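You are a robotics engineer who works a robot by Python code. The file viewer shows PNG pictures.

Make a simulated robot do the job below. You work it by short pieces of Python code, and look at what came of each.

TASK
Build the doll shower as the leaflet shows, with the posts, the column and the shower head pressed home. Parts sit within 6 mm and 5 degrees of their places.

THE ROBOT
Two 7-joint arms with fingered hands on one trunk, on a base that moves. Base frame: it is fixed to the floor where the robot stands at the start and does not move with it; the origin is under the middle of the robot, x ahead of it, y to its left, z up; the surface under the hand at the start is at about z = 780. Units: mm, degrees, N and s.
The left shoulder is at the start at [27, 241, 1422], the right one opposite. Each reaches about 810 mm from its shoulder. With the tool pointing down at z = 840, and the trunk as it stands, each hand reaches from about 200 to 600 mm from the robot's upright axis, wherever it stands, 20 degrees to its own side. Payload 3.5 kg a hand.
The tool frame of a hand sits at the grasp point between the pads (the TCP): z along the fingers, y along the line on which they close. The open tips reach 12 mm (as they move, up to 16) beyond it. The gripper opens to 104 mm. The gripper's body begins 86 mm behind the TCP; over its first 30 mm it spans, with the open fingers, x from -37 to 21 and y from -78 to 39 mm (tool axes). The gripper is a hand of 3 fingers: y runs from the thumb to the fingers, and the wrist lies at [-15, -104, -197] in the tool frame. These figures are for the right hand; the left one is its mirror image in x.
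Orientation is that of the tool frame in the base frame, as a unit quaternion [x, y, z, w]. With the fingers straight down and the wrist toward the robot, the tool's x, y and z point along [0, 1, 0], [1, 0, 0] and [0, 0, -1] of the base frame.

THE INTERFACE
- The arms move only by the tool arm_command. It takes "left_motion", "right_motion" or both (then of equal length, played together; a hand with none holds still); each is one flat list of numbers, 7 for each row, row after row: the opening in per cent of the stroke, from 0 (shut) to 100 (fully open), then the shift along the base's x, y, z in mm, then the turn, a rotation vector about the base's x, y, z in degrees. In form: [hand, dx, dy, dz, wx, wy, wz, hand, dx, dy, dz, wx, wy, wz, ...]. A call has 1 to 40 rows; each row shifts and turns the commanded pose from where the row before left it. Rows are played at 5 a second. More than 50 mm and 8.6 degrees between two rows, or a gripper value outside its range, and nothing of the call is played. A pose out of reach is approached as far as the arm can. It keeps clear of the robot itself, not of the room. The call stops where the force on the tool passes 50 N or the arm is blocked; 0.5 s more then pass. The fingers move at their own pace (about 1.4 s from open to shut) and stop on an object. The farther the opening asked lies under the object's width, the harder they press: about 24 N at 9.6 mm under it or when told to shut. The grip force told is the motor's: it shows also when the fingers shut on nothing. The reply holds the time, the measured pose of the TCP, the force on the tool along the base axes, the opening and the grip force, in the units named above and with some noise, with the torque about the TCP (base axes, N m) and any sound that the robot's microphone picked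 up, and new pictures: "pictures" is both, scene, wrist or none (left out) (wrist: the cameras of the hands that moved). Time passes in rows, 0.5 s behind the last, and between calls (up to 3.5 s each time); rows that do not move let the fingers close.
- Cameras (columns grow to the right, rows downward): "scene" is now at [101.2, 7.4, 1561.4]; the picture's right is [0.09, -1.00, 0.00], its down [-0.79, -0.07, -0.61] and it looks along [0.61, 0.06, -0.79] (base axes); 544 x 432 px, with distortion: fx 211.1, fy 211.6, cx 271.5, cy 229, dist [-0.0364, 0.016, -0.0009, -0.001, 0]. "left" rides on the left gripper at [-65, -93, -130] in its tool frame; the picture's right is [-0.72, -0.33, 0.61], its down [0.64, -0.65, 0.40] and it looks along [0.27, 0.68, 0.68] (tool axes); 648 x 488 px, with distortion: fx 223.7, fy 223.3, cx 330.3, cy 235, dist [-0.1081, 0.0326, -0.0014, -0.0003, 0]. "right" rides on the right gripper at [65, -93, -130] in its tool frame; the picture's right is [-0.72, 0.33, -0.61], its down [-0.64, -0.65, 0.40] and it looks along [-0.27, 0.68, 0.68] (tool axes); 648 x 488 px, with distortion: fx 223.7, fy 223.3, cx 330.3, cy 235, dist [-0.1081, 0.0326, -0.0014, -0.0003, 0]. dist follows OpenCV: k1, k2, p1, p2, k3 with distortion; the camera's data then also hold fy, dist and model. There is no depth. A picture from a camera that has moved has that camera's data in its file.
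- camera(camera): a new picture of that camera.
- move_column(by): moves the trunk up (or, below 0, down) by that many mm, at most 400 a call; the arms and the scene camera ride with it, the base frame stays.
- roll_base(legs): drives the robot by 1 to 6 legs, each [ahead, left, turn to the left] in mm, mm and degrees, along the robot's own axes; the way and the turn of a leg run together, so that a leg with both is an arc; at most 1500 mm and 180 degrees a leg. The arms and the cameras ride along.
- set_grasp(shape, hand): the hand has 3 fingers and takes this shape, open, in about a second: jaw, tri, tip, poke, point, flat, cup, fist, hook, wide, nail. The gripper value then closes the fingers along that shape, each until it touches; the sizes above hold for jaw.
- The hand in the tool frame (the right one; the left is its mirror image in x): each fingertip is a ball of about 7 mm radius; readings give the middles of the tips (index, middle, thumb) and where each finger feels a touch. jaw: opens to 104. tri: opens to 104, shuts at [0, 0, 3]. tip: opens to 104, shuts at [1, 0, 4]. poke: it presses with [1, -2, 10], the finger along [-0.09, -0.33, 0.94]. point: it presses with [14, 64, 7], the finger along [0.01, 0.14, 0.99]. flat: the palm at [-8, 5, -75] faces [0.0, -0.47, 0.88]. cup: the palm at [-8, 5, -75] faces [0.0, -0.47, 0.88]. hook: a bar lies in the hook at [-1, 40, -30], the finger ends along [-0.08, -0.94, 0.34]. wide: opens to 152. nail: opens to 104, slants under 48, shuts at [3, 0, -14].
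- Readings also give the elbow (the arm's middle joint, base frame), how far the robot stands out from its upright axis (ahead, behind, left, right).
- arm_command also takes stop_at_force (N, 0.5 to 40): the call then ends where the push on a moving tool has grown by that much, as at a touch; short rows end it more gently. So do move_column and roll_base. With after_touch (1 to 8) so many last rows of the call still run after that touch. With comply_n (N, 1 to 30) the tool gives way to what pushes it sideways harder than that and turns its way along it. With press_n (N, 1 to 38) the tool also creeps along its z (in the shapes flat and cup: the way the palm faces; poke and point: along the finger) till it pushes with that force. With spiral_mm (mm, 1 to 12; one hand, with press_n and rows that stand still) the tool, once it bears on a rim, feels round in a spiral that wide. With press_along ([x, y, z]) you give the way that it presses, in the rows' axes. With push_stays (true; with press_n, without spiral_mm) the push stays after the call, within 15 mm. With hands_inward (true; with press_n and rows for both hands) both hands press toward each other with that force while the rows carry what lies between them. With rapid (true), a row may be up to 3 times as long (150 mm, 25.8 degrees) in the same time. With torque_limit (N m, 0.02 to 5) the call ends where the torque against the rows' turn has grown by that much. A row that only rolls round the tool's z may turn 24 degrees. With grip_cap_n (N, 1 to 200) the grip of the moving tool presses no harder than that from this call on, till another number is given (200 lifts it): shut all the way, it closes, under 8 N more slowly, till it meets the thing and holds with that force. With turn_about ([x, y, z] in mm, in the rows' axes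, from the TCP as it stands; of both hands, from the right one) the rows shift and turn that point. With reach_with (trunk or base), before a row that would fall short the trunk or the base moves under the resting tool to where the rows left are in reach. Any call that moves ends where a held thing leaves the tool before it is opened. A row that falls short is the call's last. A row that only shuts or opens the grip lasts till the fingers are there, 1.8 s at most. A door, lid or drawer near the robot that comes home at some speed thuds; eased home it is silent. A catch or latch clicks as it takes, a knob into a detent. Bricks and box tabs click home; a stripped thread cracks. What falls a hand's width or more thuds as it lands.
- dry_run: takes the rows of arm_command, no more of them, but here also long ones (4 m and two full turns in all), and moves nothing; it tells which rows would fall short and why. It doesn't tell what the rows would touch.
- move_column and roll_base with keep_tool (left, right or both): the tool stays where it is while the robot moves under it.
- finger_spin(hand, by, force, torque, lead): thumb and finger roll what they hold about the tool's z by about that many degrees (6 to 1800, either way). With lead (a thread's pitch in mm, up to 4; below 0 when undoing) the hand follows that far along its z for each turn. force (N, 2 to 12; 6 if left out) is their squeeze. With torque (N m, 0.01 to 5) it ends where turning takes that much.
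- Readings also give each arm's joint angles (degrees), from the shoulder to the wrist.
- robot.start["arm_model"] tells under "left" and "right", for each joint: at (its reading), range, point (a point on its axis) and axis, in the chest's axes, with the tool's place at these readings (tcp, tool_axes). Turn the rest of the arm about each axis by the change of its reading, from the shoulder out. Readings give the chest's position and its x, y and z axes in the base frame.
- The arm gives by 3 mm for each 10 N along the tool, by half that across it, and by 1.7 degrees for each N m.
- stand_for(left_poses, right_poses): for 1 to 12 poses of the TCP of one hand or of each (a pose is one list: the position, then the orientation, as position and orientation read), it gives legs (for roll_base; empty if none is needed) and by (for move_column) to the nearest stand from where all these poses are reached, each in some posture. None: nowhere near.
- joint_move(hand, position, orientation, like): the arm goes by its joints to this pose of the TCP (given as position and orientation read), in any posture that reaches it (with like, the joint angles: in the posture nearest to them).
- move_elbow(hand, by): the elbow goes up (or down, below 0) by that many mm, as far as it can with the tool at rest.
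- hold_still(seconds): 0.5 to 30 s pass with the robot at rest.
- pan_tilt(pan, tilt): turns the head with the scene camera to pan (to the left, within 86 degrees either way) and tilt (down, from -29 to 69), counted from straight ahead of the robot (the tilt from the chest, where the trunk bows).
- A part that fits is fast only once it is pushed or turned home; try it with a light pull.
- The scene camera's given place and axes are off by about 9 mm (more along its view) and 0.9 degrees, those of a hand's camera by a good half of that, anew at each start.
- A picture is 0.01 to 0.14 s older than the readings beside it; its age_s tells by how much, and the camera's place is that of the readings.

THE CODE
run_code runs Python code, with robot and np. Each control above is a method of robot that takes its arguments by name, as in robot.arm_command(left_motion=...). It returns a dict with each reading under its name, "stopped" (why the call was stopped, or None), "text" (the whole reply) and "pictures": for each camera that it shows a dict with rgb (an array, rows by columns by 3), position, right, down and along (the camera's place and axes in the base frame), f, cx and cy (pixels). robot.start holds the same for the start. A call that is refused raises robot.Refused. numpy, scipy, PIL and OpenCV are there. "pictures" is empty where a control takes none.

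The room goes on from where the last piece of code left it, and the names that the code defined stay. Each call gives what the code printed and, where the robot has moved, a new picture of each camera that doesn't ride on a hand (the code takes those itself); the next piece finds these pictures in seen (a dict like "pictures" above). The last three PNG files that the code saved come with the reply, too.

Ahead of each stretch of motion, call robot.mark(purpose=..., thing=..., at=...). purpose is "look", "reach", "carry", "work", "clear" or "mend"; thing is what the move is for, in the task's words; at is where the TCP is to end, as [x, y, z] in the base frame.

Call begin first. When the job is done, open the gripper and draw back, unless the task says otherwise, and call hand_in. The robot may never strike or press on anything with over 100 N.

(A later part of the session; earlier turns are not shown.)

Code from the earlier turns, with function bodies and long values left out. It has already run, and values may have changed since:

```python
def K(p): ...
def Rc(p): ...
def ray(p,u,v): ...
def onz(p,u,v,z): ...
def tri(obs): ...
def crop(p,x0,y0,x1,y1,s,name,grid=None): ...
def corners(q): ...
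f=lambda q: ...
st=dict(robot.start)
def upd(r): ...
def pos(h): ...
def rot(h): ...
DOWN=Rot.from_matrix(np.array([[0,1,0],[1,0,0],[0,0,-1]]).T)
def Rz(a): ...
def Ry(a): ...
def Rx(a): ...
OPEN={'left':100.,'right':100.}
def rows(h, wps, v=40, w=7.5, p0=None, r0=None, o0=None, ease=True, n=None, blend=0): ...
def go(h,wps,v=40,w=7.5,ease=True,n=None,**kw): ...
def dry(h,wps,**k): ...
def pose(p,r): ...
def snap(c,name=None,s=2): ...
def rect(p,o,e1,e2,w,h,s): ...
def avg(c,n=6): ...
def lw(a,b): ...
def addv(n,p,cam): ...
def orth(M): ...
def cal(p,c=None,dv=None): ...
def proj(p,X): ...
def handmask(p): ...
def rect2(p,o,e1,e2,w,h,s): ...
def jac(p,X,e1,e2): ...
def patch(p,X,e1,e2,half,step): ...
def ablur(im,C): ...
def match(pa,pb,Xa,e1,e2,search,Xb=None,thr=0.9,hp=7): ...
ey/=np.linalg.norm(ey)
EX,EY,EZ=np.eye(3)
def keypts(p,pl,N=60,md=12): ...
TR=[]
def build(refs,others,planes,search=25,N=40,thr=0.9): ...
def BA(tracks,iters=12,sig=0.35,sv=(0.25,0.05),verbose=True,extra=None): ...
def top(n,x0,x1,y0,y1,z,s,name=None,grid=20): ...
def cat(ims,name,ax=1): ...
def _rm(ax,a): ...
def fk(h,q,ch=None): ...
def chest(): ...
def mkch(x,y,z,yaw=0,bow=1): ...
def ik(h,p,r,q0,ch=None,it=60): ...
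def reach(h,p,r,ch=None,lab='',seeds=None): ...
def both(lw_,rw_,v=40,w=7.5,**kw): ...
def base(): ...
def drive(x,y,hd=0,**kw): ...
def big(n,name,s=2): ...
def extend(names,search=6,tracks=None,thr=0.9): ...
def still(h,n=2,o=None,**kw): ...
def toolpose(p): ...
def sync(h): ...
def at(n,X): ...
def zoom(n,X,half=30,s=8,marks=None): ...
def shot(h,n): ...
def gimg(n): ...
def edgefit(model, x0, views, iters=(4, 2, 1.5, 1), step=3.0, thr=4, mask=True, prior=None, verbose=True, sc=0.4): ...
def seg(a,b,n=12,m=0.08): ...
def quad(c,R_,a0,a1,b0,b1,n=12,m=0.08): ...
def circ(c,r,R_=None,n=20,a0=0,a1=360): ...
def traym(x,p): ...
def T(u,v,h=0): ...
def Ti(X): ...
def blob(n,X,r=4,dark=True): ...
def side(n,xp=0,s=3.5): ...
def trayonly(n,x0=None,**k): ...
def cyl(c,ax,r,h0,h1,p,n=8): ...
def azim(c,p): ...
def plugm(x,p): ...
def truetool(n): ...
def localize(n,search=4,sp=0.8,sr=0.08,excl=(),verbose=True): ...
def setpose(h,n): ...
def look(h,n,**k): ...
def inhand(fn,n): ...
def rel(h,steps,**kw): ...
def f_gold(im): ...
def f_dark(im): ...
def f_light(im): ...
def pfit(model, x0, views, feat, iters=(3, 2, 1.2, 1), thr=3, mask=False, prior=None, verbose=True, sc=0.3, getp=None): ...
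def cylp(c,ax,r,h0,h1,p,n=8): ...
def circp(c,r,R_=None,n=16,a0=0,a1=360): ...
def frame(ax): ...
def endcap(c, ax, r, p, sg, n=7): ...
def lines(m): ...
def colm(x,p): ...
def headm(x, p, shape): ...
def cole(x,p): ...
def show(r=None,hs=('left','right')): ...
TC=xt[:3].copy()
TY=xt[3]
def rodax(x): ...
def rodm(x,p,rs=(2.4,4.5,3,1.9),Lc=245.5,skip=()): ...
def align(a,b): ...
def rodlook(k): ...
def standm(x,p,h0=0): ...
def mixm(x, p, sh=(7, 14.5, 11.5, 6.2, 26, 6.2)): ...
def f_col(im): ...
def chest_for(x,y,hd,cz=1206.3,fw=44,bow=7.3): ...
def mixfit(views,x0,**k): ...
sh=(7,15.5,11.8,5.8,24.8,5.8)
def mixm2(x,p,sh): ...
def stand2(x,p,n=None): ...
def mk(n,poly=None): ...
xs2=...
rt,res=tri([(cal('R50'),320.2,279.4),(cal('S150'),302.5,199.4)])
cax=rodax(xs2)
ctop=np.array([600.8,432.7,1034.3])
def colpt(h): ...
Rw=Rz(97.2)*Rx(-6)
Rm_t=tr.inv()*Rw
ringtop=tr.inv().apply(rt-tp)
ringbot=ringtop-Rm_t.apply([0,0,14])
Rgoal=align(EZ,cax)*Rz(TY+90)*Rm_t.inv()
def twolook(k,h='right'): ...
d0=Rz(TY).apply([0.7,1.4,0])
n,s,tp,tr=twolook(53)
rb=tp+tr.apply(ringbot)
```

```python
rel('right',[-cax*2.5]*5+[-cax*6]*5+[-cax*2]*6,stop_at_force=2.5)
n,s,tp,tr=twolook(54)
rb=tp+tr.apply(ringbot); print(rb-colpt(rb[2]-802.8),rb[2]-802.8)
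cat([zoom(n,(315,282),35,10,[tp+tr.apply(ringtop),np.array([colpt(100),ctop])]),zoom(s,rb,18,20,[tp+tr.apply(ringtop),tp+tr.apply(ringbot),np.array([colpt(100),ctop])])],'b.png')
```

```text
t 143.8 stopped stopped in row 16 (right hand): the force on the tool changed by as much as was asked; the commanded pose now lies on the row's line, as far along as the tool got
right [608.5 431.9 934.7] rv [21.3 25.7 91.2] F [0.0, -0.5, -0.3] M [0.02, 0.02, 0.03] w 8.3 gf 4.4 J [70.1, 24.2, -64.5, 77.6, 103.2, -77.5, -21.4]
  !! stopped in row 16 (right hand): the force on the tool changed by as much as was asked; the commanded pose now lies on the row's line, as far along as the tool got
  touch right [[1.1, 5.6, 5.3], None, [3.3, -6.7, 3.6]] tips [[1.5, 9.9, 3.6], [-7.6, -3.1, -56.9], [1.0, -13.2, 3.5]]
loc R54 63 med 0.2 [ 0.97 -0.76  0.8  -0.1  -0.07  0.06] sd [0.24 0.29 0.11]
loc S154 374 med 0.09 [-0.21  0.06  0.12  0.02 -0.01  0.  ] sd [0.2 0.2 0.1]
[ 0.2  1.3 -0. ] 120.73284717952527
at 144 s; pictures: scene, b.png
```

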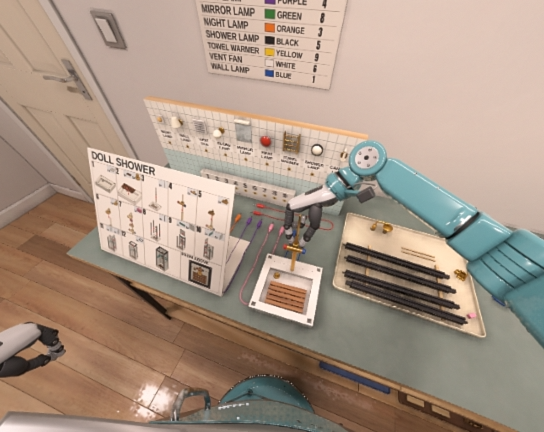

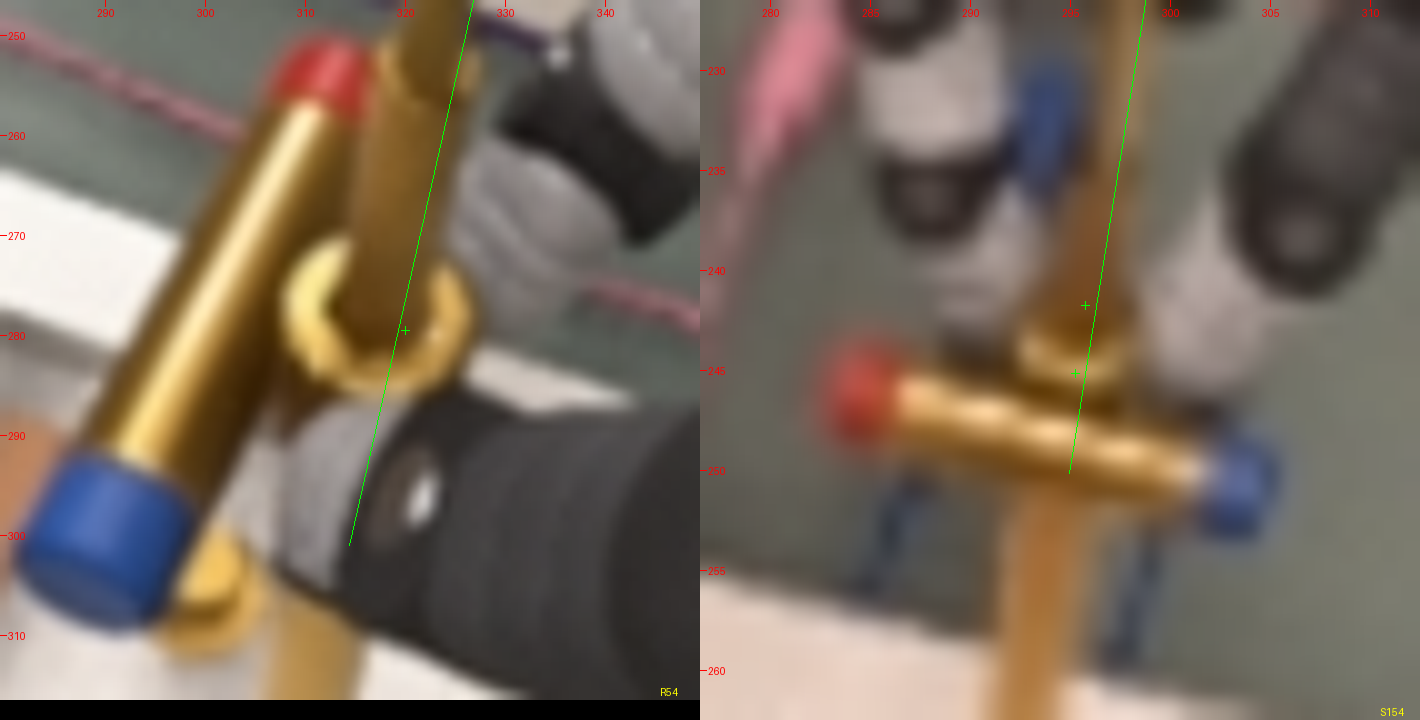

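```python
x1=trayonly('R54');x2=trayonly('S154')
xb=pfit(lambda x,p:mixm2(x,p,sh),np.r_[colpt(121.5)-[2,0,0],96,0,0],['R54','S154'],f_col,iters=(3,2,1.2,1),prior=[2,2,2,3,3,3])
cat([zoom('R54',(315,282),35,10,lines(mixm2(xb,cal('R54'),sh))),zoom('S154',rb,18,20,lines(mixm2(xb,cal('S154'),sh)))],'b.png')
cat([zoom('R54',T(0,0),130,4,traym(np.r_[TC,TY,82.3,72.2,5.2,50,2.7],None))],'a.png')
```

```text
fit [553.13 423.79   6.17] sd [0.1  0.07 0.06] n 95 med 0.12
fit [553.1  423.9    6.14] sd [0.16 0.15 0.11] n 127 med 0.09
fit [600.39 431.6  924.08  94.22  -3.27  -0.26] sd [0.29 0.2  0.64 0.35 0.82 2.83] n 57 med 0.25
at 144 s; pictures: b.png, a.png
```

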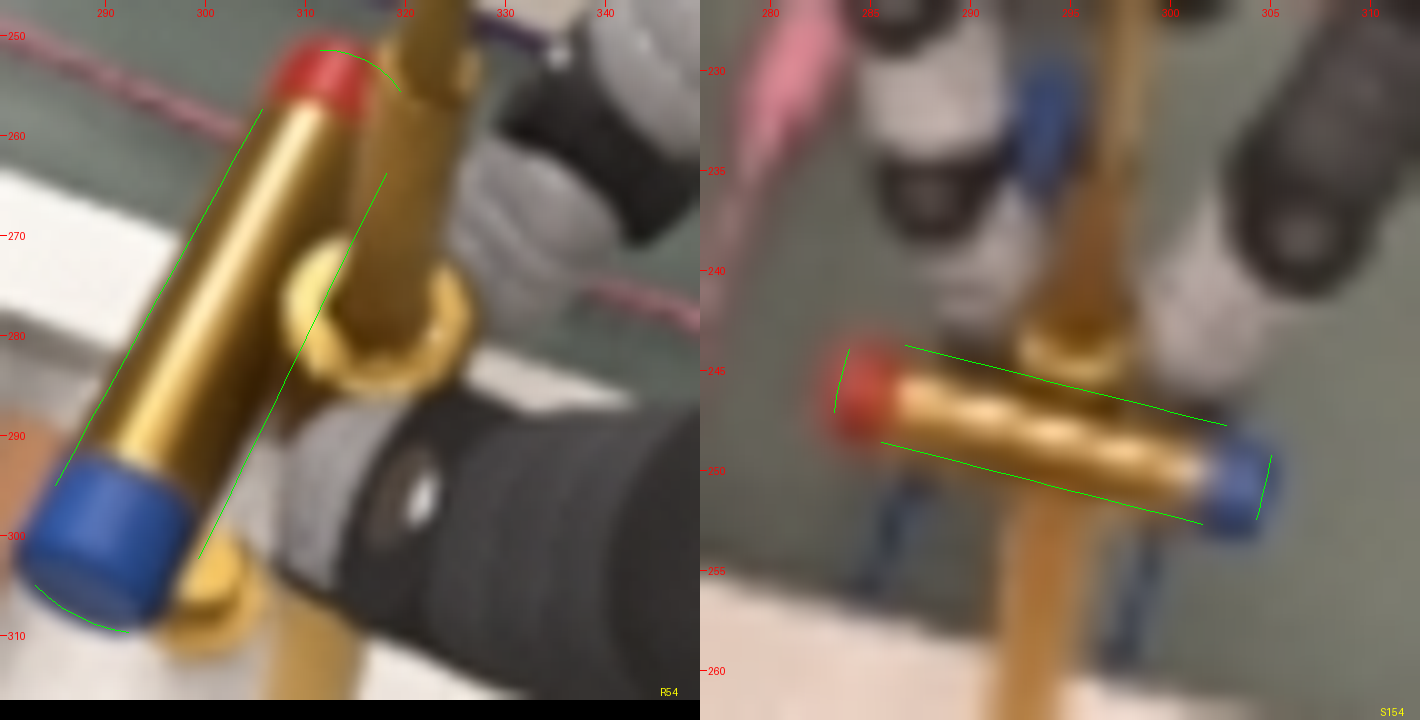

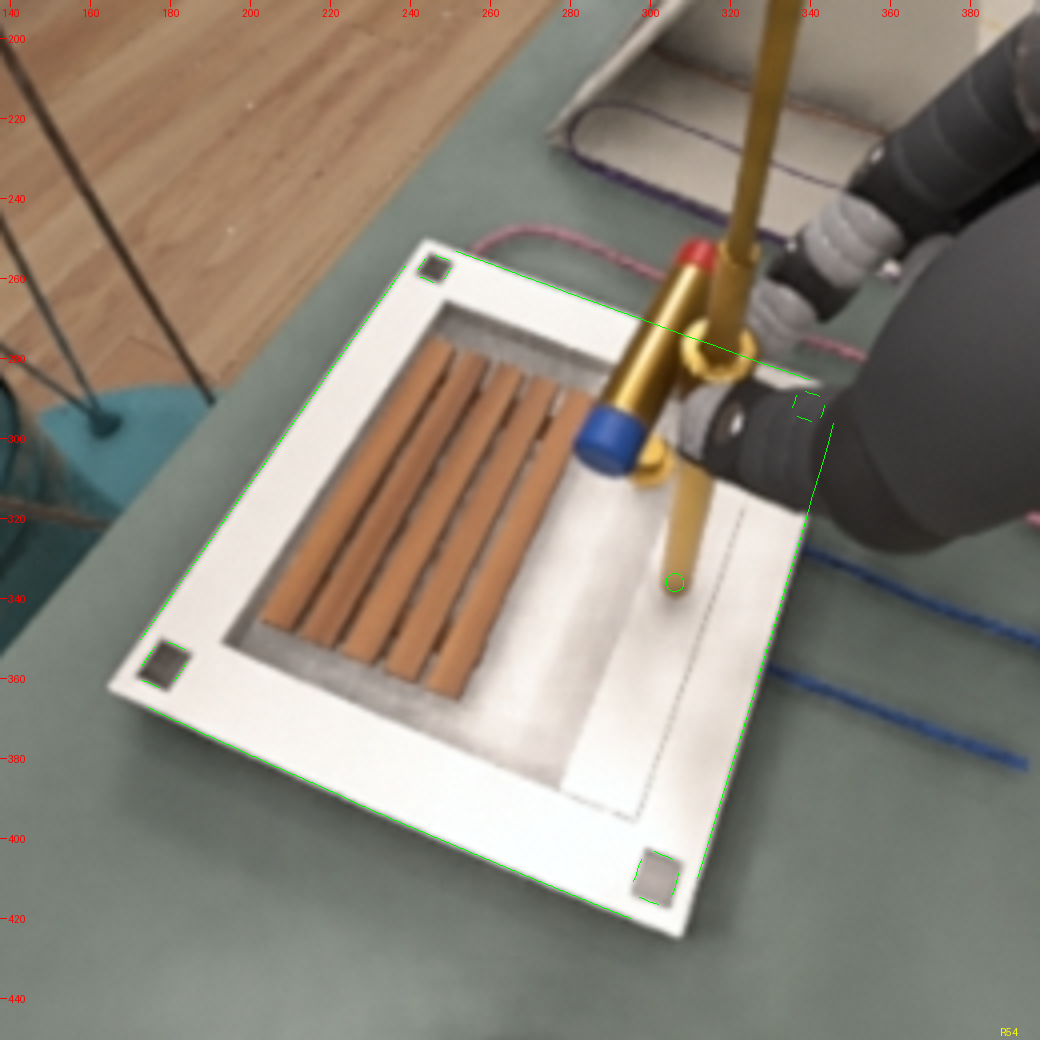

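```python
d0=Rz(TY).apply([1.3,-0.6,0.3])
rel('right',[list(d0)+[0,0,1.8],[0,0,0]])
robot.mark(purpose='clear',thing='mixer',at=[660,420,1000])
r=upd(robot.arm_command(right_motion=[17,0,0,0,0,0,0, 22,0,0,0,0,0,0, 22,0,0,0,0,0,0])); OPEN['right']=22; show(hs=['right'])
sync('right')
go('right',[(pos('right')+Rz(TY).apply([40,0,35]),None,28)],v=15)
n,s,tp,tr=twolook(55)
xb=pfit(lambda x,p:mixm2(x,p,sh),np.r_[colpt(121.5),96,0,0],[n,s],f_col,iters=(3,2,1.2,1),prior=[1,1,2,3,2,2])
cat([zoom(n,xb[:3],35,10,lines(mixm2(xb,cal(n),sh))),zoom(s,rb,18,20,lines(mixm2(xb,cal(s),sh)))],'b.png')
big(n,'a.png')
```

```text
t 144.4 stopped None
right [607.9 431.7 936.7] rv [20.9 26.  93. ] F [0.6, 0.4, -0.2] M [-0.01, 0.02, 0.01] w 9.4 gf 4.4 J [70.5, 23.4, -64.4, 75.8, 103.8, -79.0, -23.6]
  touch right [[2.9, 4.5, 4.4], None, [2.7, -6.7, 4.7]] tips [[1.5, 9.9, 3.6], [-7.7, -3.6, -55.7], [1.2, -12.0, 2.8]]
t 146.2 stopped None
right [607.6 431.8 936.8] rv [20.9 26.  93. ] F [-0.4, -0.5, 0.3] M [0.0, 0.01, 0.03] w 22.2 gf 0.0 J [70.5, 23.4, -64.4, 75.8, 103.8, -79.0, -23.6]
t 147.5 stopped None
right [649.5 435.2 972. ] rv [21.  26.1 93. ] F [0.0, 1.5, 0.2] M [0.02, -0.03, 0.02] w 27.9 gf 0.0 J [76.6, 18.7, -62.4, 63.0, 105.8, -85.4, -28.2]
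loc R55 75 med 0.18 [ 1.23 -1.36  0.78 -0.01 -0.01  0.  ] sd [0.3  0.3  0.15]
loc S155 364 med 0.09 [-0.03  0.13  0.1   0.03 -0.02 -0.  ] sd [0.2 0.2 0.1]
fit [601.73 431.47 922.98  95.69  -0.36  -0.34] sd [0.22 0.18 0.45 0.43 0.74 1.92] n 69 med 0.36
at 148 s; pictures: scene, b.png, a.png
```

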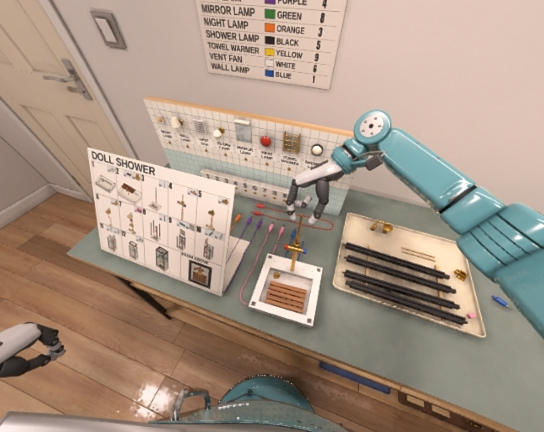

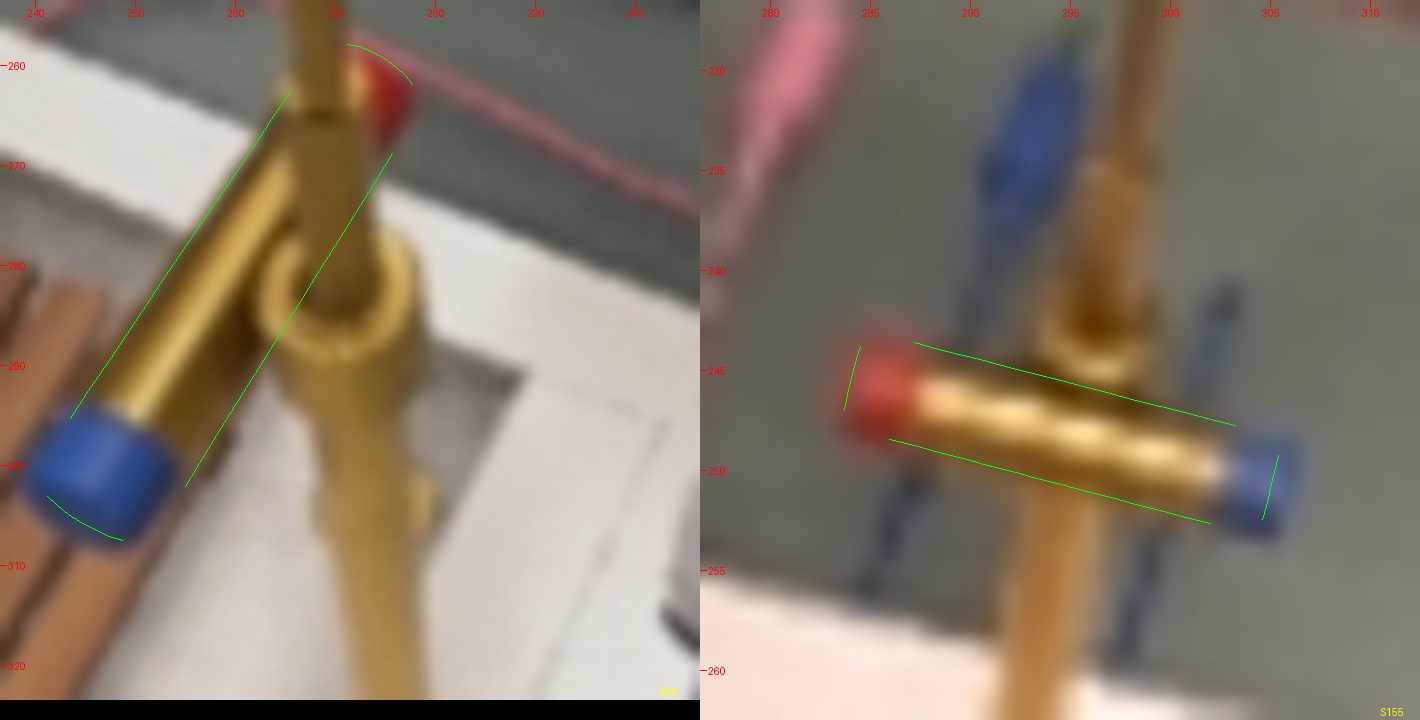

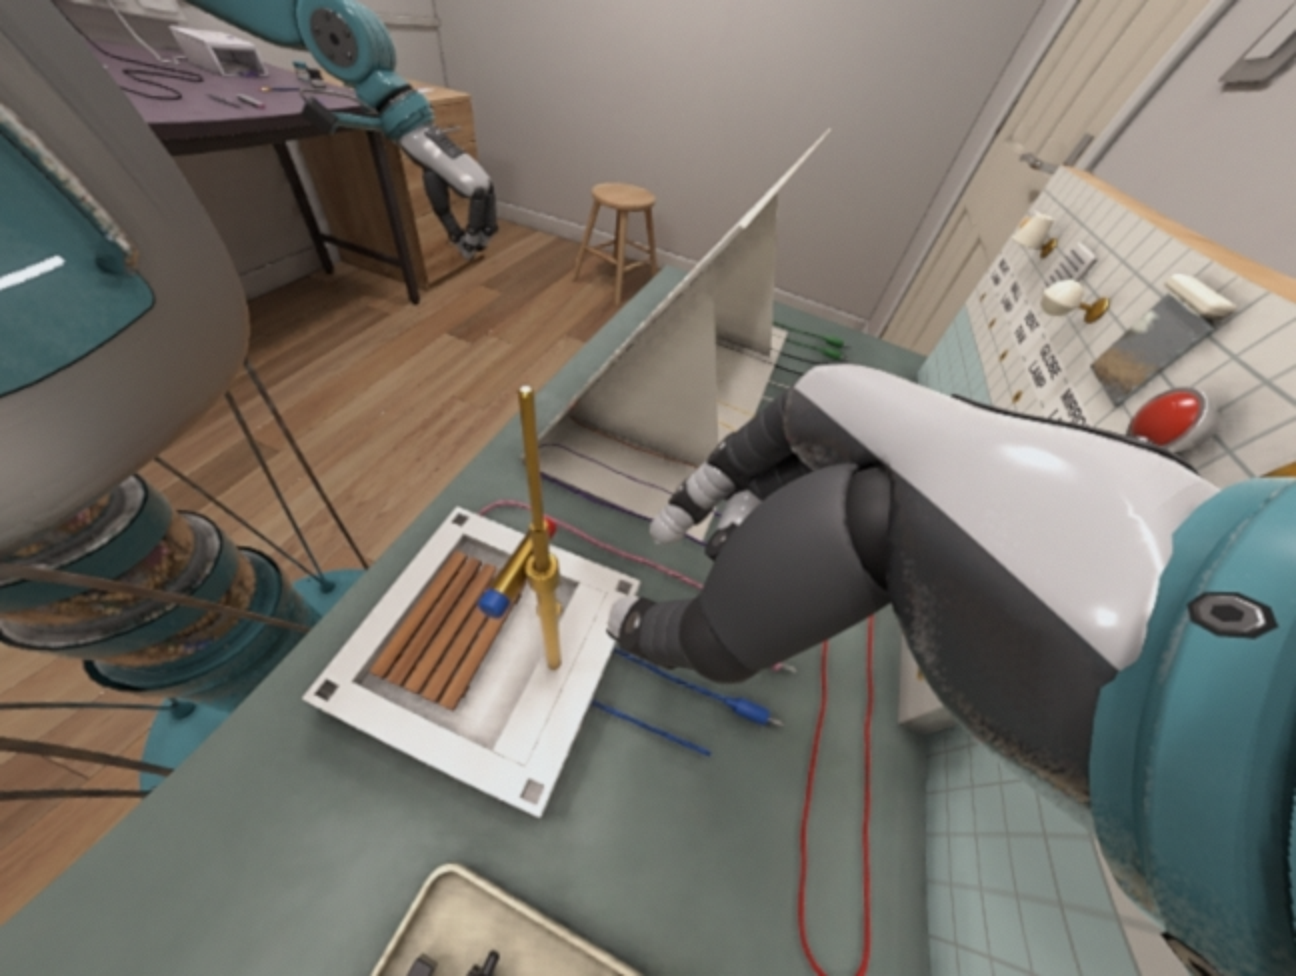

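```python
cat([np.hstack([zoom(n,[790,-32,790],25,10) for n in('R15','R27','R31')]),np.hstack([zoom(n,[790,-32,790],25,10) for n in('R26','R32','R4')])],'a.png',0)
cat([top(n,755,825,-70,0,792,8,grid=10) for n in('R15','R26','R31')],'b.png')
cat([top(n,635,695,-75,-15,791,8,grid=10) for n in('R14','R9','R4')],'c.png')
```

```text
at 148 s; pictures: a.png, b.png, c.png
```

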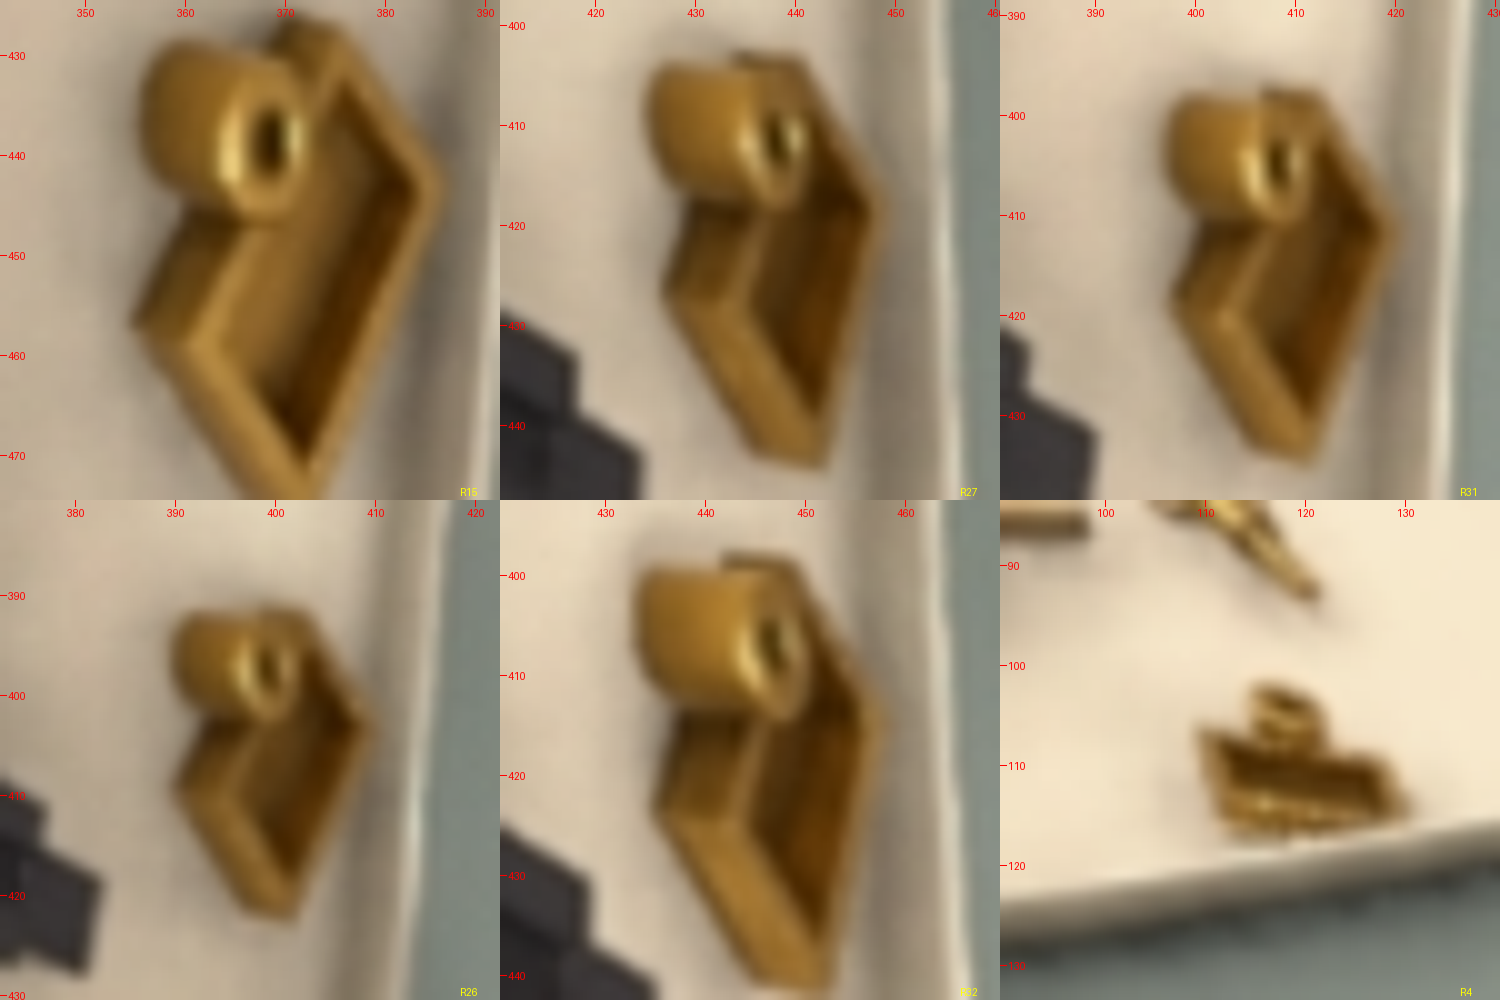

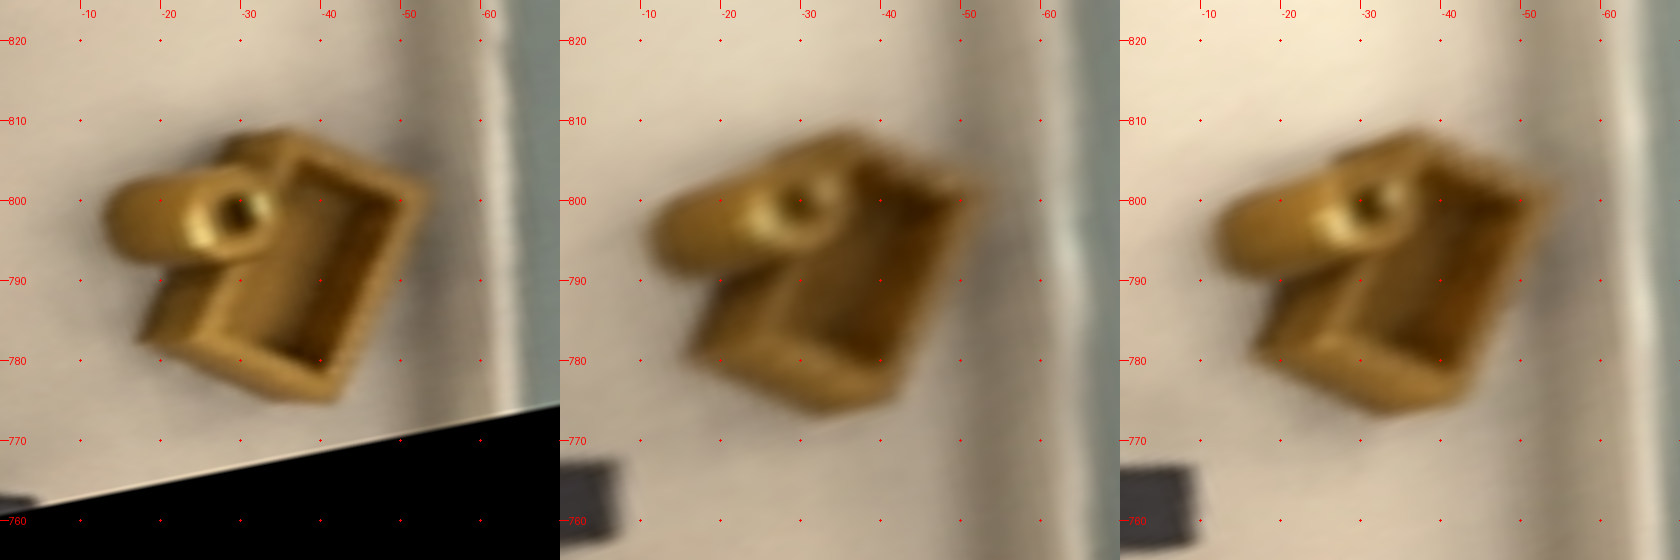

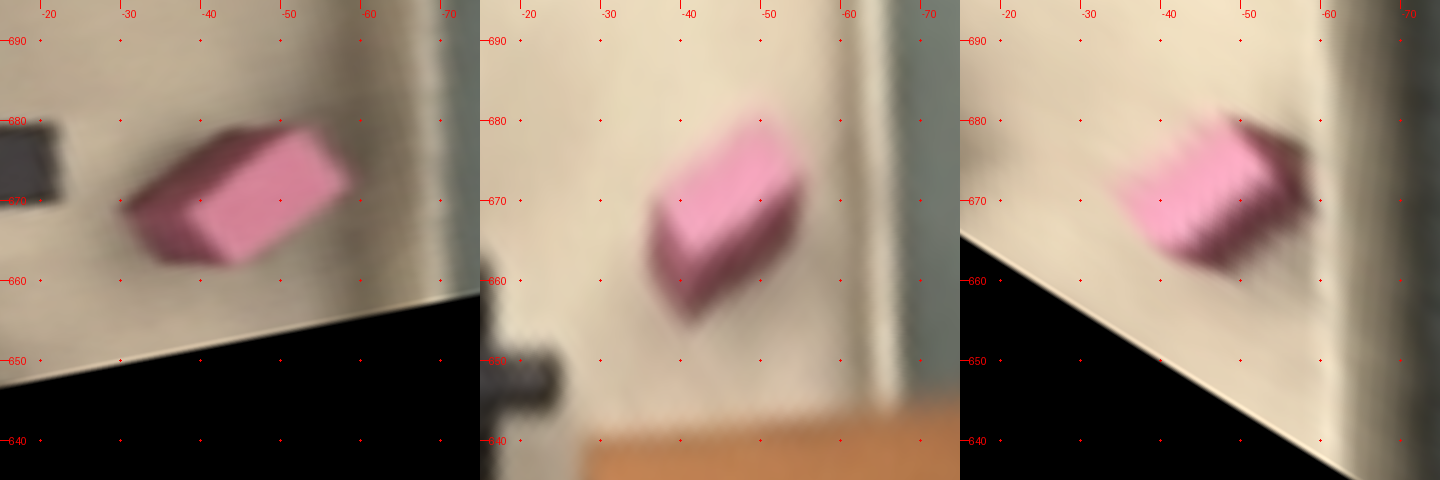

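```python
Rdp=Rz(TY-90)*DOWN; Rdk=Rz(-23)*DOWN
SD=[[70,25,-70,50,20,-70,100],[90,10,-100,70,0,-90,130],[60,0,-60,60,-30,-90,120],[40,30,-30,90,0,-90,100]]
for (x,y,hd,cz,fw,bow) in [(168,330,18,1206,44,7.3),(168,330,0,1206,44,7.3),(168,480,0,1206,44,7.3),(168,600,0,1206,44,7.3),(168,450,18,1206,44,7.3),(168,450,10,1300,25,4.5)]:
    ch=chest_for(x,y,hd,cz,fw,bow); print(x,y,hd,cz)
    reach('right',T(40,0,245),Rdp,ch,' top',seeds=SD); reach('right',T(40,0,178),Rdp,ch,' seat',seeds=SD); reach('right',[793,-36,796],Rdk,ch,' pick'); reach('right',[872,228,800],Rz(2)*DOWN,ch,' head')
print(robot.stand_for(right_poses=[pose(T(40,0,245),Rdp),pose(T(40,0,178),Rdp)])['text'])
```

```text
168 330 18 1206
 top        r err 0 margin 1 q [ 128.   -9. -123.   77.  126. -102.  171.] elbow [ 528.  271. 1341.] wrist [ 567.  530. 1245.]
 seat       r err 6 margin 1 q [ 123.  -12. -129.   78.  125.  -94.  171.] elbow [ 533.  287. 1311.] wrist [ 567.  530. 1178.]
 pick       r err 0 margin 52 q [ 14.  52.  -8.  87.  24. -63.  51.] elbow [ 423.  -87. 1019.] wrist [691.  -9. 993.]
 head       r err 0 margin 48 q [ 46.  25. -30.  67.  17. -62.  35.] elbow [ 523.   73. 1001.] wrist [768. 209. 997.]
168 330 0 1206
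 top        r err 91 margin 1 q [ 115.  -22. -107.   50.  105. -114.  157.] elbow [ 491.  228. 1279.] wrist [ 620.  476. 1263.]
 seat       r err 90 margin 1 q [ 102.  -22. -104.   50.   92. -114.  160.] elbow [ 501.  228. 1221.] wrist [ 619.  479. 1183.]
 pick       r err 0 margin 51 q [ 43.  28. -26.  67.  15. -63.  38.] elbow [413. -42. 999.] wrist [691.  -9. 993.]
 head       r err 5 margin 12 q [ 71.  -7. -46.  14.  24. -39.  24.] elbow [ 507.  146. 1091.] wrist [764. 208. 997.]
168 480 0 1206
 top        r err 0 margin 9 q [ 131.   -4. -120.   92.  116.  -98.  163.] elbow [ 488.  287. 1359.] wrist [ 567.  530. 1245.]
 seat       r err 0 margin 3 q [ 121.   -5. -120.   92.  108.  -96.  169.] elbow [ 512.  289. 1309.] wrist [ 567.  530. 1178.]
 pick       r err 0 margin 40 q [ 52.  35. -22.  42.  33. -48.  13.] elbow [ 428.   73. 1043.] wrist [691.  -9. 993.]
 head       r err 0 margin 28 q [ 65.  12. -36.  30.  32. -44.   6.] elbow [ 496.  195. 1062.] wrist [768. 209. 997.]
168 600 0 1206
 top        r err 0 margin 10 q [ 133.   18. -123.  111.  106.  -97.  162.] elbow [ 480.  292. 1363.] wrist [ 567.  530. 1245.]
 seat       r err 0 margin 4 q [ 121.   18. -122.  111.   97.  -97.  168.] elbow [ 508.  289. 1307.] wrist [ 567.  530. 1178.]
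 pick       r err 60 margin 5 q [ 67.  38. -65.   7.  96. -32. -21.] elbow [ 458.  195. 1087.] wrist [653.  27. 976.]
 head       r err 18 margin 21 q [ 69.  23. -57.  23.  67. -37. -10.] elbow [ 492.  262. 1083.] wrist [754. 218. 994.]
168 450 18 1206
 top        r err 2 margin 1 q [ 141.    6. -133.  106.  126.  -89.  171.] elbow [ 527.  300. 1399.] wrist [ 567.  530. 1245.]
 seat       r err 6 margin 1 q [ 137.   -1. -142.  107.  127.  -76.  171.] elbow [ 528.  340. 1380.] wrist [ 567.  530. 1178.]
 pick       r err 0 margin 67 q [ 10.  61.  -4.  70.  42. -48.  36.] elbow [ 418.    3. 1056.] wrist [691.  -9. 993.]
 head       r err 0 margin 58 q [ 40.  38. -24.  69.  29. -57.  25.] elbow [ 503.  121. 1010.] wrist [768. 209. 997.]
168 450 10 1300
 top        r err 7 margin 1 q [ 117.   -1. -128.   92.  111.  -91.  171.] elbow [ 530.  299. 1398.] wrist [ 567.  530. 1245.]
 seat       r err 25 margin 1 q [  99.    3. -118.   88.   94.  -99.  171.] elbow [ 551.  282. 1306.] wrist [ 567.  530. 1178.]
 pick       r err 0 margin 20 q [ 45.  36. -20.  22.  39. -29.   9.] elbow [ 464.   88. 1125.] wrist [691.  -9. 993.]
 head       r err 20 margin 17 q [ 63.  19. -96.  19.  81. -20.  20.] elbow [ 513.  195. 1143.] wrist [749. 208. 993.]
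legs: [[0.0, 75.0, 0.0]]
by: 0.0
at 148 s; pictures: scene
```

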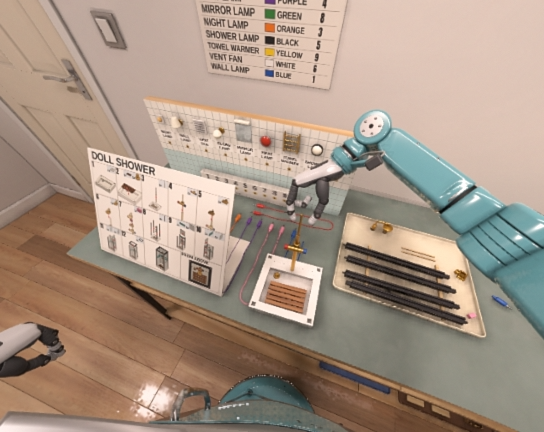

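```python
def segd(a,b,P_):
    a=np.array(a,float);b=np.array(b,float);t=np.clip(((P_-a)@(b-a))/max((b-a)@(b-a),1e-9),0,1); return np.linalg.norm(P_-a-t[:,None]*(b-a),axis=1)
def grid3(o,e1,e2,w,h,s=10): return np.array([np.array(o)+e1*a+e2*b for a in np.linspace(0,w,int(w/s)+2) for b in np.linspace(0,h,int(h/s)+2)])
lf=np.array([t['Xf'] for t in TR if t['pl']=='leaf' and 'Xf' in t and t['sd'].max()<1]); c0=np.median(lf,0); n_=np.linalg.svd(lf-c0)[2][2]; print('leaflet',c0,n_*100)
LB=tri([(cal('R10'),67,252),(cal('L9'),457,114)])[0]; LT=tri([(cal('R37'),213.5,277),(cal('R44'),200,293),(cal('R1'),70,76)])[0]; print(LB,LT)
lu2=(LT-LB)/np.linalg.norm(LT-LB); le2=np.cross(n_,lu2); le2*=np.sign(le2[1])
OBS={'leaflet':grid3(LB,le2,lu2,420,np.linalg.norm(LT-LB)),'column':np.array([colpt(h) for h in range(0,233,6)]),'board':grid3([880,347,783],ey,np.array([0.05,0,1]),640,290,15)}
def caps(h,p,r,pts=None,op=20):
    sg=1 if h=='right' else -1; f=lambda v:p+r.apply(np.array(v,float)*[sg,1,1]); o=op/2
    C_={'thumb':(f([0,-o-7,3]),f([0,-30-o*.3,-45]),10),'thenar':(f([0,-30,-50]),f([0,-35,-95]),17),'index':(f([4,o+8,3]),f([10,22+o*.6,-30]),9),'index2':(f([10,22+o*.6,-30]),f([12,30,-78]),10),'middle':(f([-11,20+o*.5,-25]),f([-14,30,-78]),10),
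        'palm1':(f([5,25,-88]),f([0,-45,-135]),19),'palm2':(f([-18,25,-88]),f([-20,-45,-135]),19),'flange':(f([-15,-55,-140]),f([-15,-104,-197]),42),'cam':(f([68,-100,-138]),f([72,-108,-146]),26),'bracket':(f([60,-100,-145]),f([10,-75,-150]),14)}
    if pts is not None: C_['fore']=(pts[3],pts[5],52); C_['upper']=(pts[1],pts[3],58)
    return C_
def clear(h,p,r,q=None,ch=None,obs=None,op=20,lab='',thr=40,skip=()):
    pts=fk(h,q,ch)[2] if q is not None else None; out=[]
    for on,O in (obs or OBS).items():
        b=min((segd(a,b_,O).min()-rr,k) for k,(a,b_,rr) in caps(h,np.array(p,float),r,pts,op).items() if k not in skip)
        if b[0]<thr: out.append(f'{on}-{b[1]} {b[0]:.0f}')
    lo=min((min(a[2],b_[2])-rr,k) for k,(a,b_,rr) in caps(h,np.array(p,float),r,pts,op).items() if k not in('thumb','index'))
    print('   clear',lab,out,'lowest %s %.0f'%(lo[1],lo[0]))
Rdk=Rz(-23)*Rx(-30)*DOWN; Rdp=Rz(TY-90)*Rx(-30)*DOWN; Rhk=Rz(2)*DOWN; Rhp=Rz(TY-90)*DOWN
for (x,y,hd) in [(168,220,-25),(168,150,-18),(168,260,-35)]:
    ch=chest_for(x,y,hd); print(x,y,hd)
    for lab,p,r in[('dish',[793,-36,796],Rdk),('top',T(42,0,250),Rdp),('seat',T(42,0,178),Rdp),('head',[872,228,800],Rhk),('headpl',T(50,0,245),Rhp)]:
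        q=reach('left',p,r,ch,lab,seeds=[[60,25,-60,60,60,-50,20],[40,40,-30,90,30,-70,20]]); clear('left',p,r,q,ch)
```

```text
leaflet [543.7 716.1 938.6] [-86.4  -4.4  50.2]
[462.1 578.5 783.2] [ 612.2  586.5 1042.1]
168 220 -25
dish        l err 0 margin 28 q [ 62.   5. -59.  37.  54. -31.  36.] elbow [ 561.  306. 1041.] wrist [740. 108. 959.]
   clear  [] lowest middle 802
top         l err 0 margin 23 q [ 56.  98. -51. 107. 141. -81. -42.] elbow [ 453.  685. 1230.] wrist [ 695.  544. 1216.]
   clear  ['column-thumb 15'] lowest middle 1059
seat        l err 0 margin 25 q [ 45.  96. -53. 106. 139. -72. -52.] elbow [ 463.  681. 1221.] wrist [ 695.  544. 1144.]
   clear  ['column-thumb 7'] lowest middle 987
head        l err 0 margin 51 q [ 58.  32. -60.  67.  25. -64.  65.] elbow [ 584.  445. 1046.] wrist [767. 239. 997.]
   clear  ['column-fore -40'] lowest middle 815
headpl      l err 0 margin 16 q [ 77. 111. -66. 128. 125. -62. -47.] elbow [ 385.  706. 1242.] wrist [ 607.  535. 1245.]
   clear  ['column-thumb 9'] lowest middle 1063
168 150 -18
dish        l err 0 margin 30 q [ 60.   7. -59.  43.  59. -33.  29.] elbow [ 545.  294. 1034.] wrist [740. 108. 959.]
   clear  [] lowest middle 802
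top         l err 0 margin 20 q [ 48.  88. -37.  95. 135. -95. -45.] elbow [ 430.  634. 1197.] wrist [ 695.  544. 1216.]
   clear  ['column-thumb 15'] lowest middle 1059
seat        l err 0 margin 28 q [ 37.  86. -38.  94. 132. -87. -54.] elbow [ 432.  632. 1183.] wrist [ 695.  544. 1144.]
   clear  ['column-thumb 7'] lowest middle 987
head        l err 0 margin 54 q [ 60.  31. -61.  64.  27. -59.  58.] elbow [ 557.  417. 1048.] wrist [767. 239. 997.]
   clear  ['column-fore -9'] lowest middle 815
headpl      l err 0 margin 27 q [ 72. 105. -61. 117. 128. -69. -58.] elbow [ 354.  655. 1240.] wrist [ 607.  535. 1245.]
   clear  ['column-thumb 9'] lowest middle 1063
168 260 -35
dish        l err 0 margin 39 q [ 58.  16. -55.  49.  43. -34.  50.] elbow [ 588.  332. 1027.] wrist [740. 108. 959.]
   clear  [] lowest middle 802
top         l err 0 margin 24 q [ 81. 111. -76. 115. 140. -78. -40.] elbow [ 465.  703. 1232.] wrist [ 695.  544. 1216.]
   clear  ['column-thumb 15'] lowest middle 1059
seat        l err 0 margin 25 q [ 72. 108. -84. 114. 139. -67. -51.] elbow [ 478.  697. 1235.] wrist [ 695.  544. 1144.]
   clear  ['column-thumb 7'] lowest middle 987
head        l err 0 margin 47 q [ 53.  43. -58.  76.  25. -68.  73.] elbow [ 614.  468. 1049.] wrist [767. 239. 997.]
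   clear  ['column-fore -18'] lowest middle 815
headpl      l err 0 margin 9 q [ 90. 123. -76. 135. 122. -63. -42.] elbow [ 397.  720. 1228.] wrist [ 607.  535. 1245.]
   clear  ['column-thumb 9'] lowest middle 1063
at 148 s; pictures: none, as the robot has not moved
```

```python
def swivel(h,p,r,ch,obs=None):
    _,_,pts,_=fk(h,[0]*7,ch); sh_=pts[1]; w=np.array(p,float)+r.apply([-15 if h=='right' else 15,-104,-197]); d=w-sh_; D=np.linalg.norm(d); d/=D
    l1,l2=302.,278.; a=(l1*l1-l2*l2+D*D)/(2*D); rad=np.sqrt(max(l1*l1-a*a,0)); dn=-EZ+d*d[2]; dn/=np.linalg.norm(dn); out=np.cross(d,dn)*(1 if h=='left' else -1)
    res=[]
    for s in (-15,15,45,75,105):
        e=sh_+d*a+rad*(dn*np.cos(np.radians(s))+out*np.sin(np.radians(s)))
        res.append(int(min(min(segd(e,w,O).min()-52,segd(sh_,e,O).min()-58) for O in (obs or OBS).values())))
    print('   swivel clearance',res,'D',round(D))
for (x,y,hd) in [(168,30,-10),(168,-30,-5),(168,-30,-15)]:
    ch=chest_for(x,y,hd); print(x,y,hd)
    for lab,p,r in[('dish',[793,-36,796],Rdk),('top',T(42,0,250),Rdp),('seat',T(42,0,178),Rdp),('head',[872,228,800],Rhk),('headpl',T(50,0,245),Rhp)]:
        q=reach('left',p,r,ch,lab,seeds=[[60,25,-60,60,60,-50,20],[40,40,-30,90,30,-70,20]]); swivel('left',p,r,ch)
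```

```text
168 30 -10
dish        l err 0 margin 37 q [ 57.  14. -56.  51.  68. -38.  14.] elbow [ 516.  262. 1023.] wrist [740. 108. 959.]
   swivel clearance [229, 188, 145, 121, 131] D 549
top         l err 0 margin 2 q [  83.   76.  -68.   69.  129. -113.  -60.] elbow [ 417.  522. 1190.] wrist [ 695.  544. 1216.]
   swivel clearance [38, 59, 95, 116, 136] D 511
seat        l err 0 margin 8 q [  66.   75.  -60.   67.  125. -107.  -68.] elbow [ 417.  519. 1163.] wrist [ 695.  544. 1144.]
   swivel clearance [5, 29, 50, 60, 75] D 514
head        l err 0 margin 55 q [ 61.  32. -60.  58.  36. -51.  42.] elbow [ 518.  354. 1056.] wrist [767. 239. 997.]
   swivel clearance [111, 111, 79, 55, 70] D 537
headpl      l err 0 margin 32 q [ 58.  96. -47.  94. 130. -83. -75.] elbow [ 328.  553. 1227.] wrist [ 607.  535. 1245.]
   swivel clearance [47, 91, 129, 152, 157] D 437
168 -30 -5
dish        l err 0 margin 36 q [ 58.  13. -53.  47.  74. -41.   2.] elbow [ 497.  228. 1026.] wrist [740. 108. 959.]
   swivel clearance [229, 221, 182, 158, 163] D 555
top         l err 32 margin 1 q [ 104.   64. -100.   45.  132. -114.  -78.] elbow [ 432.  447. 1217.] wrist [ 695.  544. 1217.]
   swivel clearance [83, 89, 110, 129, 138] D 558
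seat        l err 4 margin 1 q [  85.   63.  -82.   43.  124. -114.  -83.] elbow [ 435.  444. 1173.] wrist [ 695.  544. 1144.]
   swivel clearance [40, 47, 64, 73, 79] D 561
head        l err 0 margin 45 q [ 64.  28. -60.  47.  43. -45.  29.] elbow [ 503.  302. 1064.] wrist [767. 239. 997.]
   swivel clearance [111, 111, 111, 99, 104] D 556
headpl      l err 0 margin 18 q [ 63.  83. -43.  78. 121. -97. -80.] elbow [ 335.  495. 1190.] wrist [ 607.  535. 1245.]
   swivel clearance [76, 103, 142, 155, 157] D 486
168 -30 -15
dish        l err 0 margin 53 q [ 49.  30. -51.  66.  70. -39.  16.] elbow [ 515.  264. 1015.] wrist [740. 108. 959.]
   swivel clearance [229, 216, 155, 116, 127] D 517
top         l err 49 margin 1 q [  89.   83.  -77.   55.  126. -114.  -74.] elbow [ 431.  455. 1201.] wrist [ 695.  545. 1217.]
   swivel clearance [61, 68, 99, 126, 138] D 539
seat        l err 0 margin 2 q [  60.   81.  -56.   54.  124. -113.  -81.] elbow [ 432.  453. 1173.] wrist [ 695.  544. 1144.]
   swivel clearance [20, 29, 55, 71, 79] D 542
head        l err 0 margin 63 q [ 55.  47. -56.  65.  42. -47.  40.] elbow [ 514.  338. 1065.] wrist [767. 239. 997.]
   swivel clearance [111, 111, 100, 72, 82] D 521
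headpl      l err 0 margin 25 q [ 71. 104. -64.  83. 133. -90. -88.] elbow [ 331.  484. 1236.] wrist [ 607.  535. 1245.]
   swivel clearance [60, 91, 140, 155, 157] D 471
at 148 s; pictures: none, as the robot has not moved
```

```python
sync('right');sync('left')
Rl0=Rz(10)*Rx(-30)*DOWN
lw_=[([330,790,960],Rz(14)*Rx(-12)*DOWN,40),([470,720,1110],Rl0,100)]
rw_=[([690,340,985],Rz(75)*Rx(22)*DOWN,40),([530,120,960],Rz(25)*Rx(8)*DOWN,40)]
dry('left',lw_);dry('right',rw_)
q=reach('left',lw_[-1][0],Rl0,lab='l',seeds=[st['left_joint angles']]); clear('left',lw_[-1][0],Rl0,q,op=100,thr=80)
```

```text
every row is in reach
left fingertips at the last pose, as now bent (base frame): [[474.0, 714.0, 1110.0], [469.0, 727.0, 1104.0], [466.0, 719.0, 1110.0]]
right hand would fall short: row 2 (row 2: joint 4 at its end (1 is at the shoulder); short by 75.0 mm and 14.0 degrees; the last pose is in reach with the trunk moved by 100.0 mm; with reach_with the robot looks for a place from which the rows are in reach)
right fingertips at the last pose, as now bent (base frame): [[549.0, 130.0, 957.0], [533.0, 105.0, 1007.0], [510.0, 111.0, 958.0]]
l           l err 0 margin 18 q [-14.  88.  38. 126. 103. -58.  38.] elbow [  84.  869. 1201.] wrist [ 348.  812. 1273.]
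   clear  [] lowest middle 1116
at 148 s; pictures: scene
```

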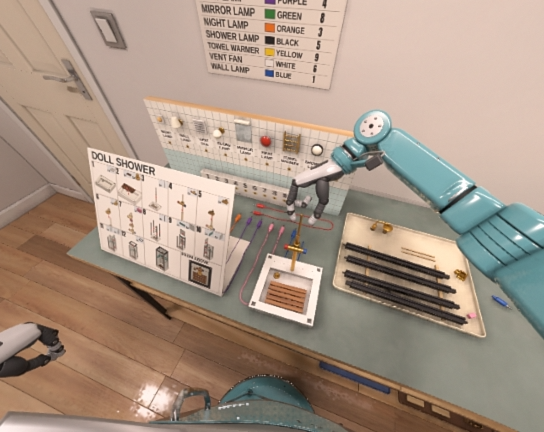

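```python
rw_=[([700,330,985],Rz(75)*Rx(22)*DOWN,40),([610,40,900],Rz(25)*Rx(5)*DOWN,40)]
x=dry('right',rw_)
if 'every row' in x['text']:
    robot.mark(purpose='reach',thing='soap dish',at=[793,-36,797])
    both(lw_,rw_)
    r=upd(robot.set_grasp(shape='tip',hand='left')); OPEN['left']=100
    shot('left','L10')
    drive(168,130,-15)
    shot('left','L11'); addv('S14',snap('scene'),'scene')
    big('L10','a.png');big('L11','b.png')
```

```text
every row is in reach
right fingertips at the last pose, as now bent (base frame): [[629.0, 50.0, 897.0], [612.0, 27.0, 947.0], [590.0, 31.0, 898.0]]
t 150.4 stopped None
left [ 469.7  718.7 1111.7] rv [-29.9  -2.5  10.1] F [-0.6, -0.3, 0.2] M [-0.03, -0.01, -0.01] w 87.1 gf 0.0 J [-22.4, 88.2, 46.5, 126.6, 102.9, -58.3, 38.4]
right [608.5  40.3 902.2] rv [ 5.1  1.  24.9] F [-0.2, 0.0, 0.1] M [0.02, 0.02, 0.01] w 40.6 gf 0.0 J [49.4, 109.5, -77.8, 131.8, 52.2, -20.4, 43.7]
base [165.9 127.5 -15. ] None
t 154.4 stopped None
left [ 634.6  292.9 1111.8] rv [-29.7   5.9 -22.1] F [0.2, -0.4, -0.2] M [0.01, 0.0, 0.02] w 95.9 gf 0.0 J [-22.4, 88.1, 46.5, 126.6, 102.9, -58.3, 38.4]
right [ 383.8 -352.8  901.1] rv [ 5.2 -0.3 -7.9] F [0.8, -0.7, 0.1] M [0.01, -0.01, -0.02] w 40.6 gf 0.2 J [49.3, 109.4, -77.7, 131.8, 52.4, -20.6, 43.5]
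at 156 s; pictures: scene, a.png, b.png
```

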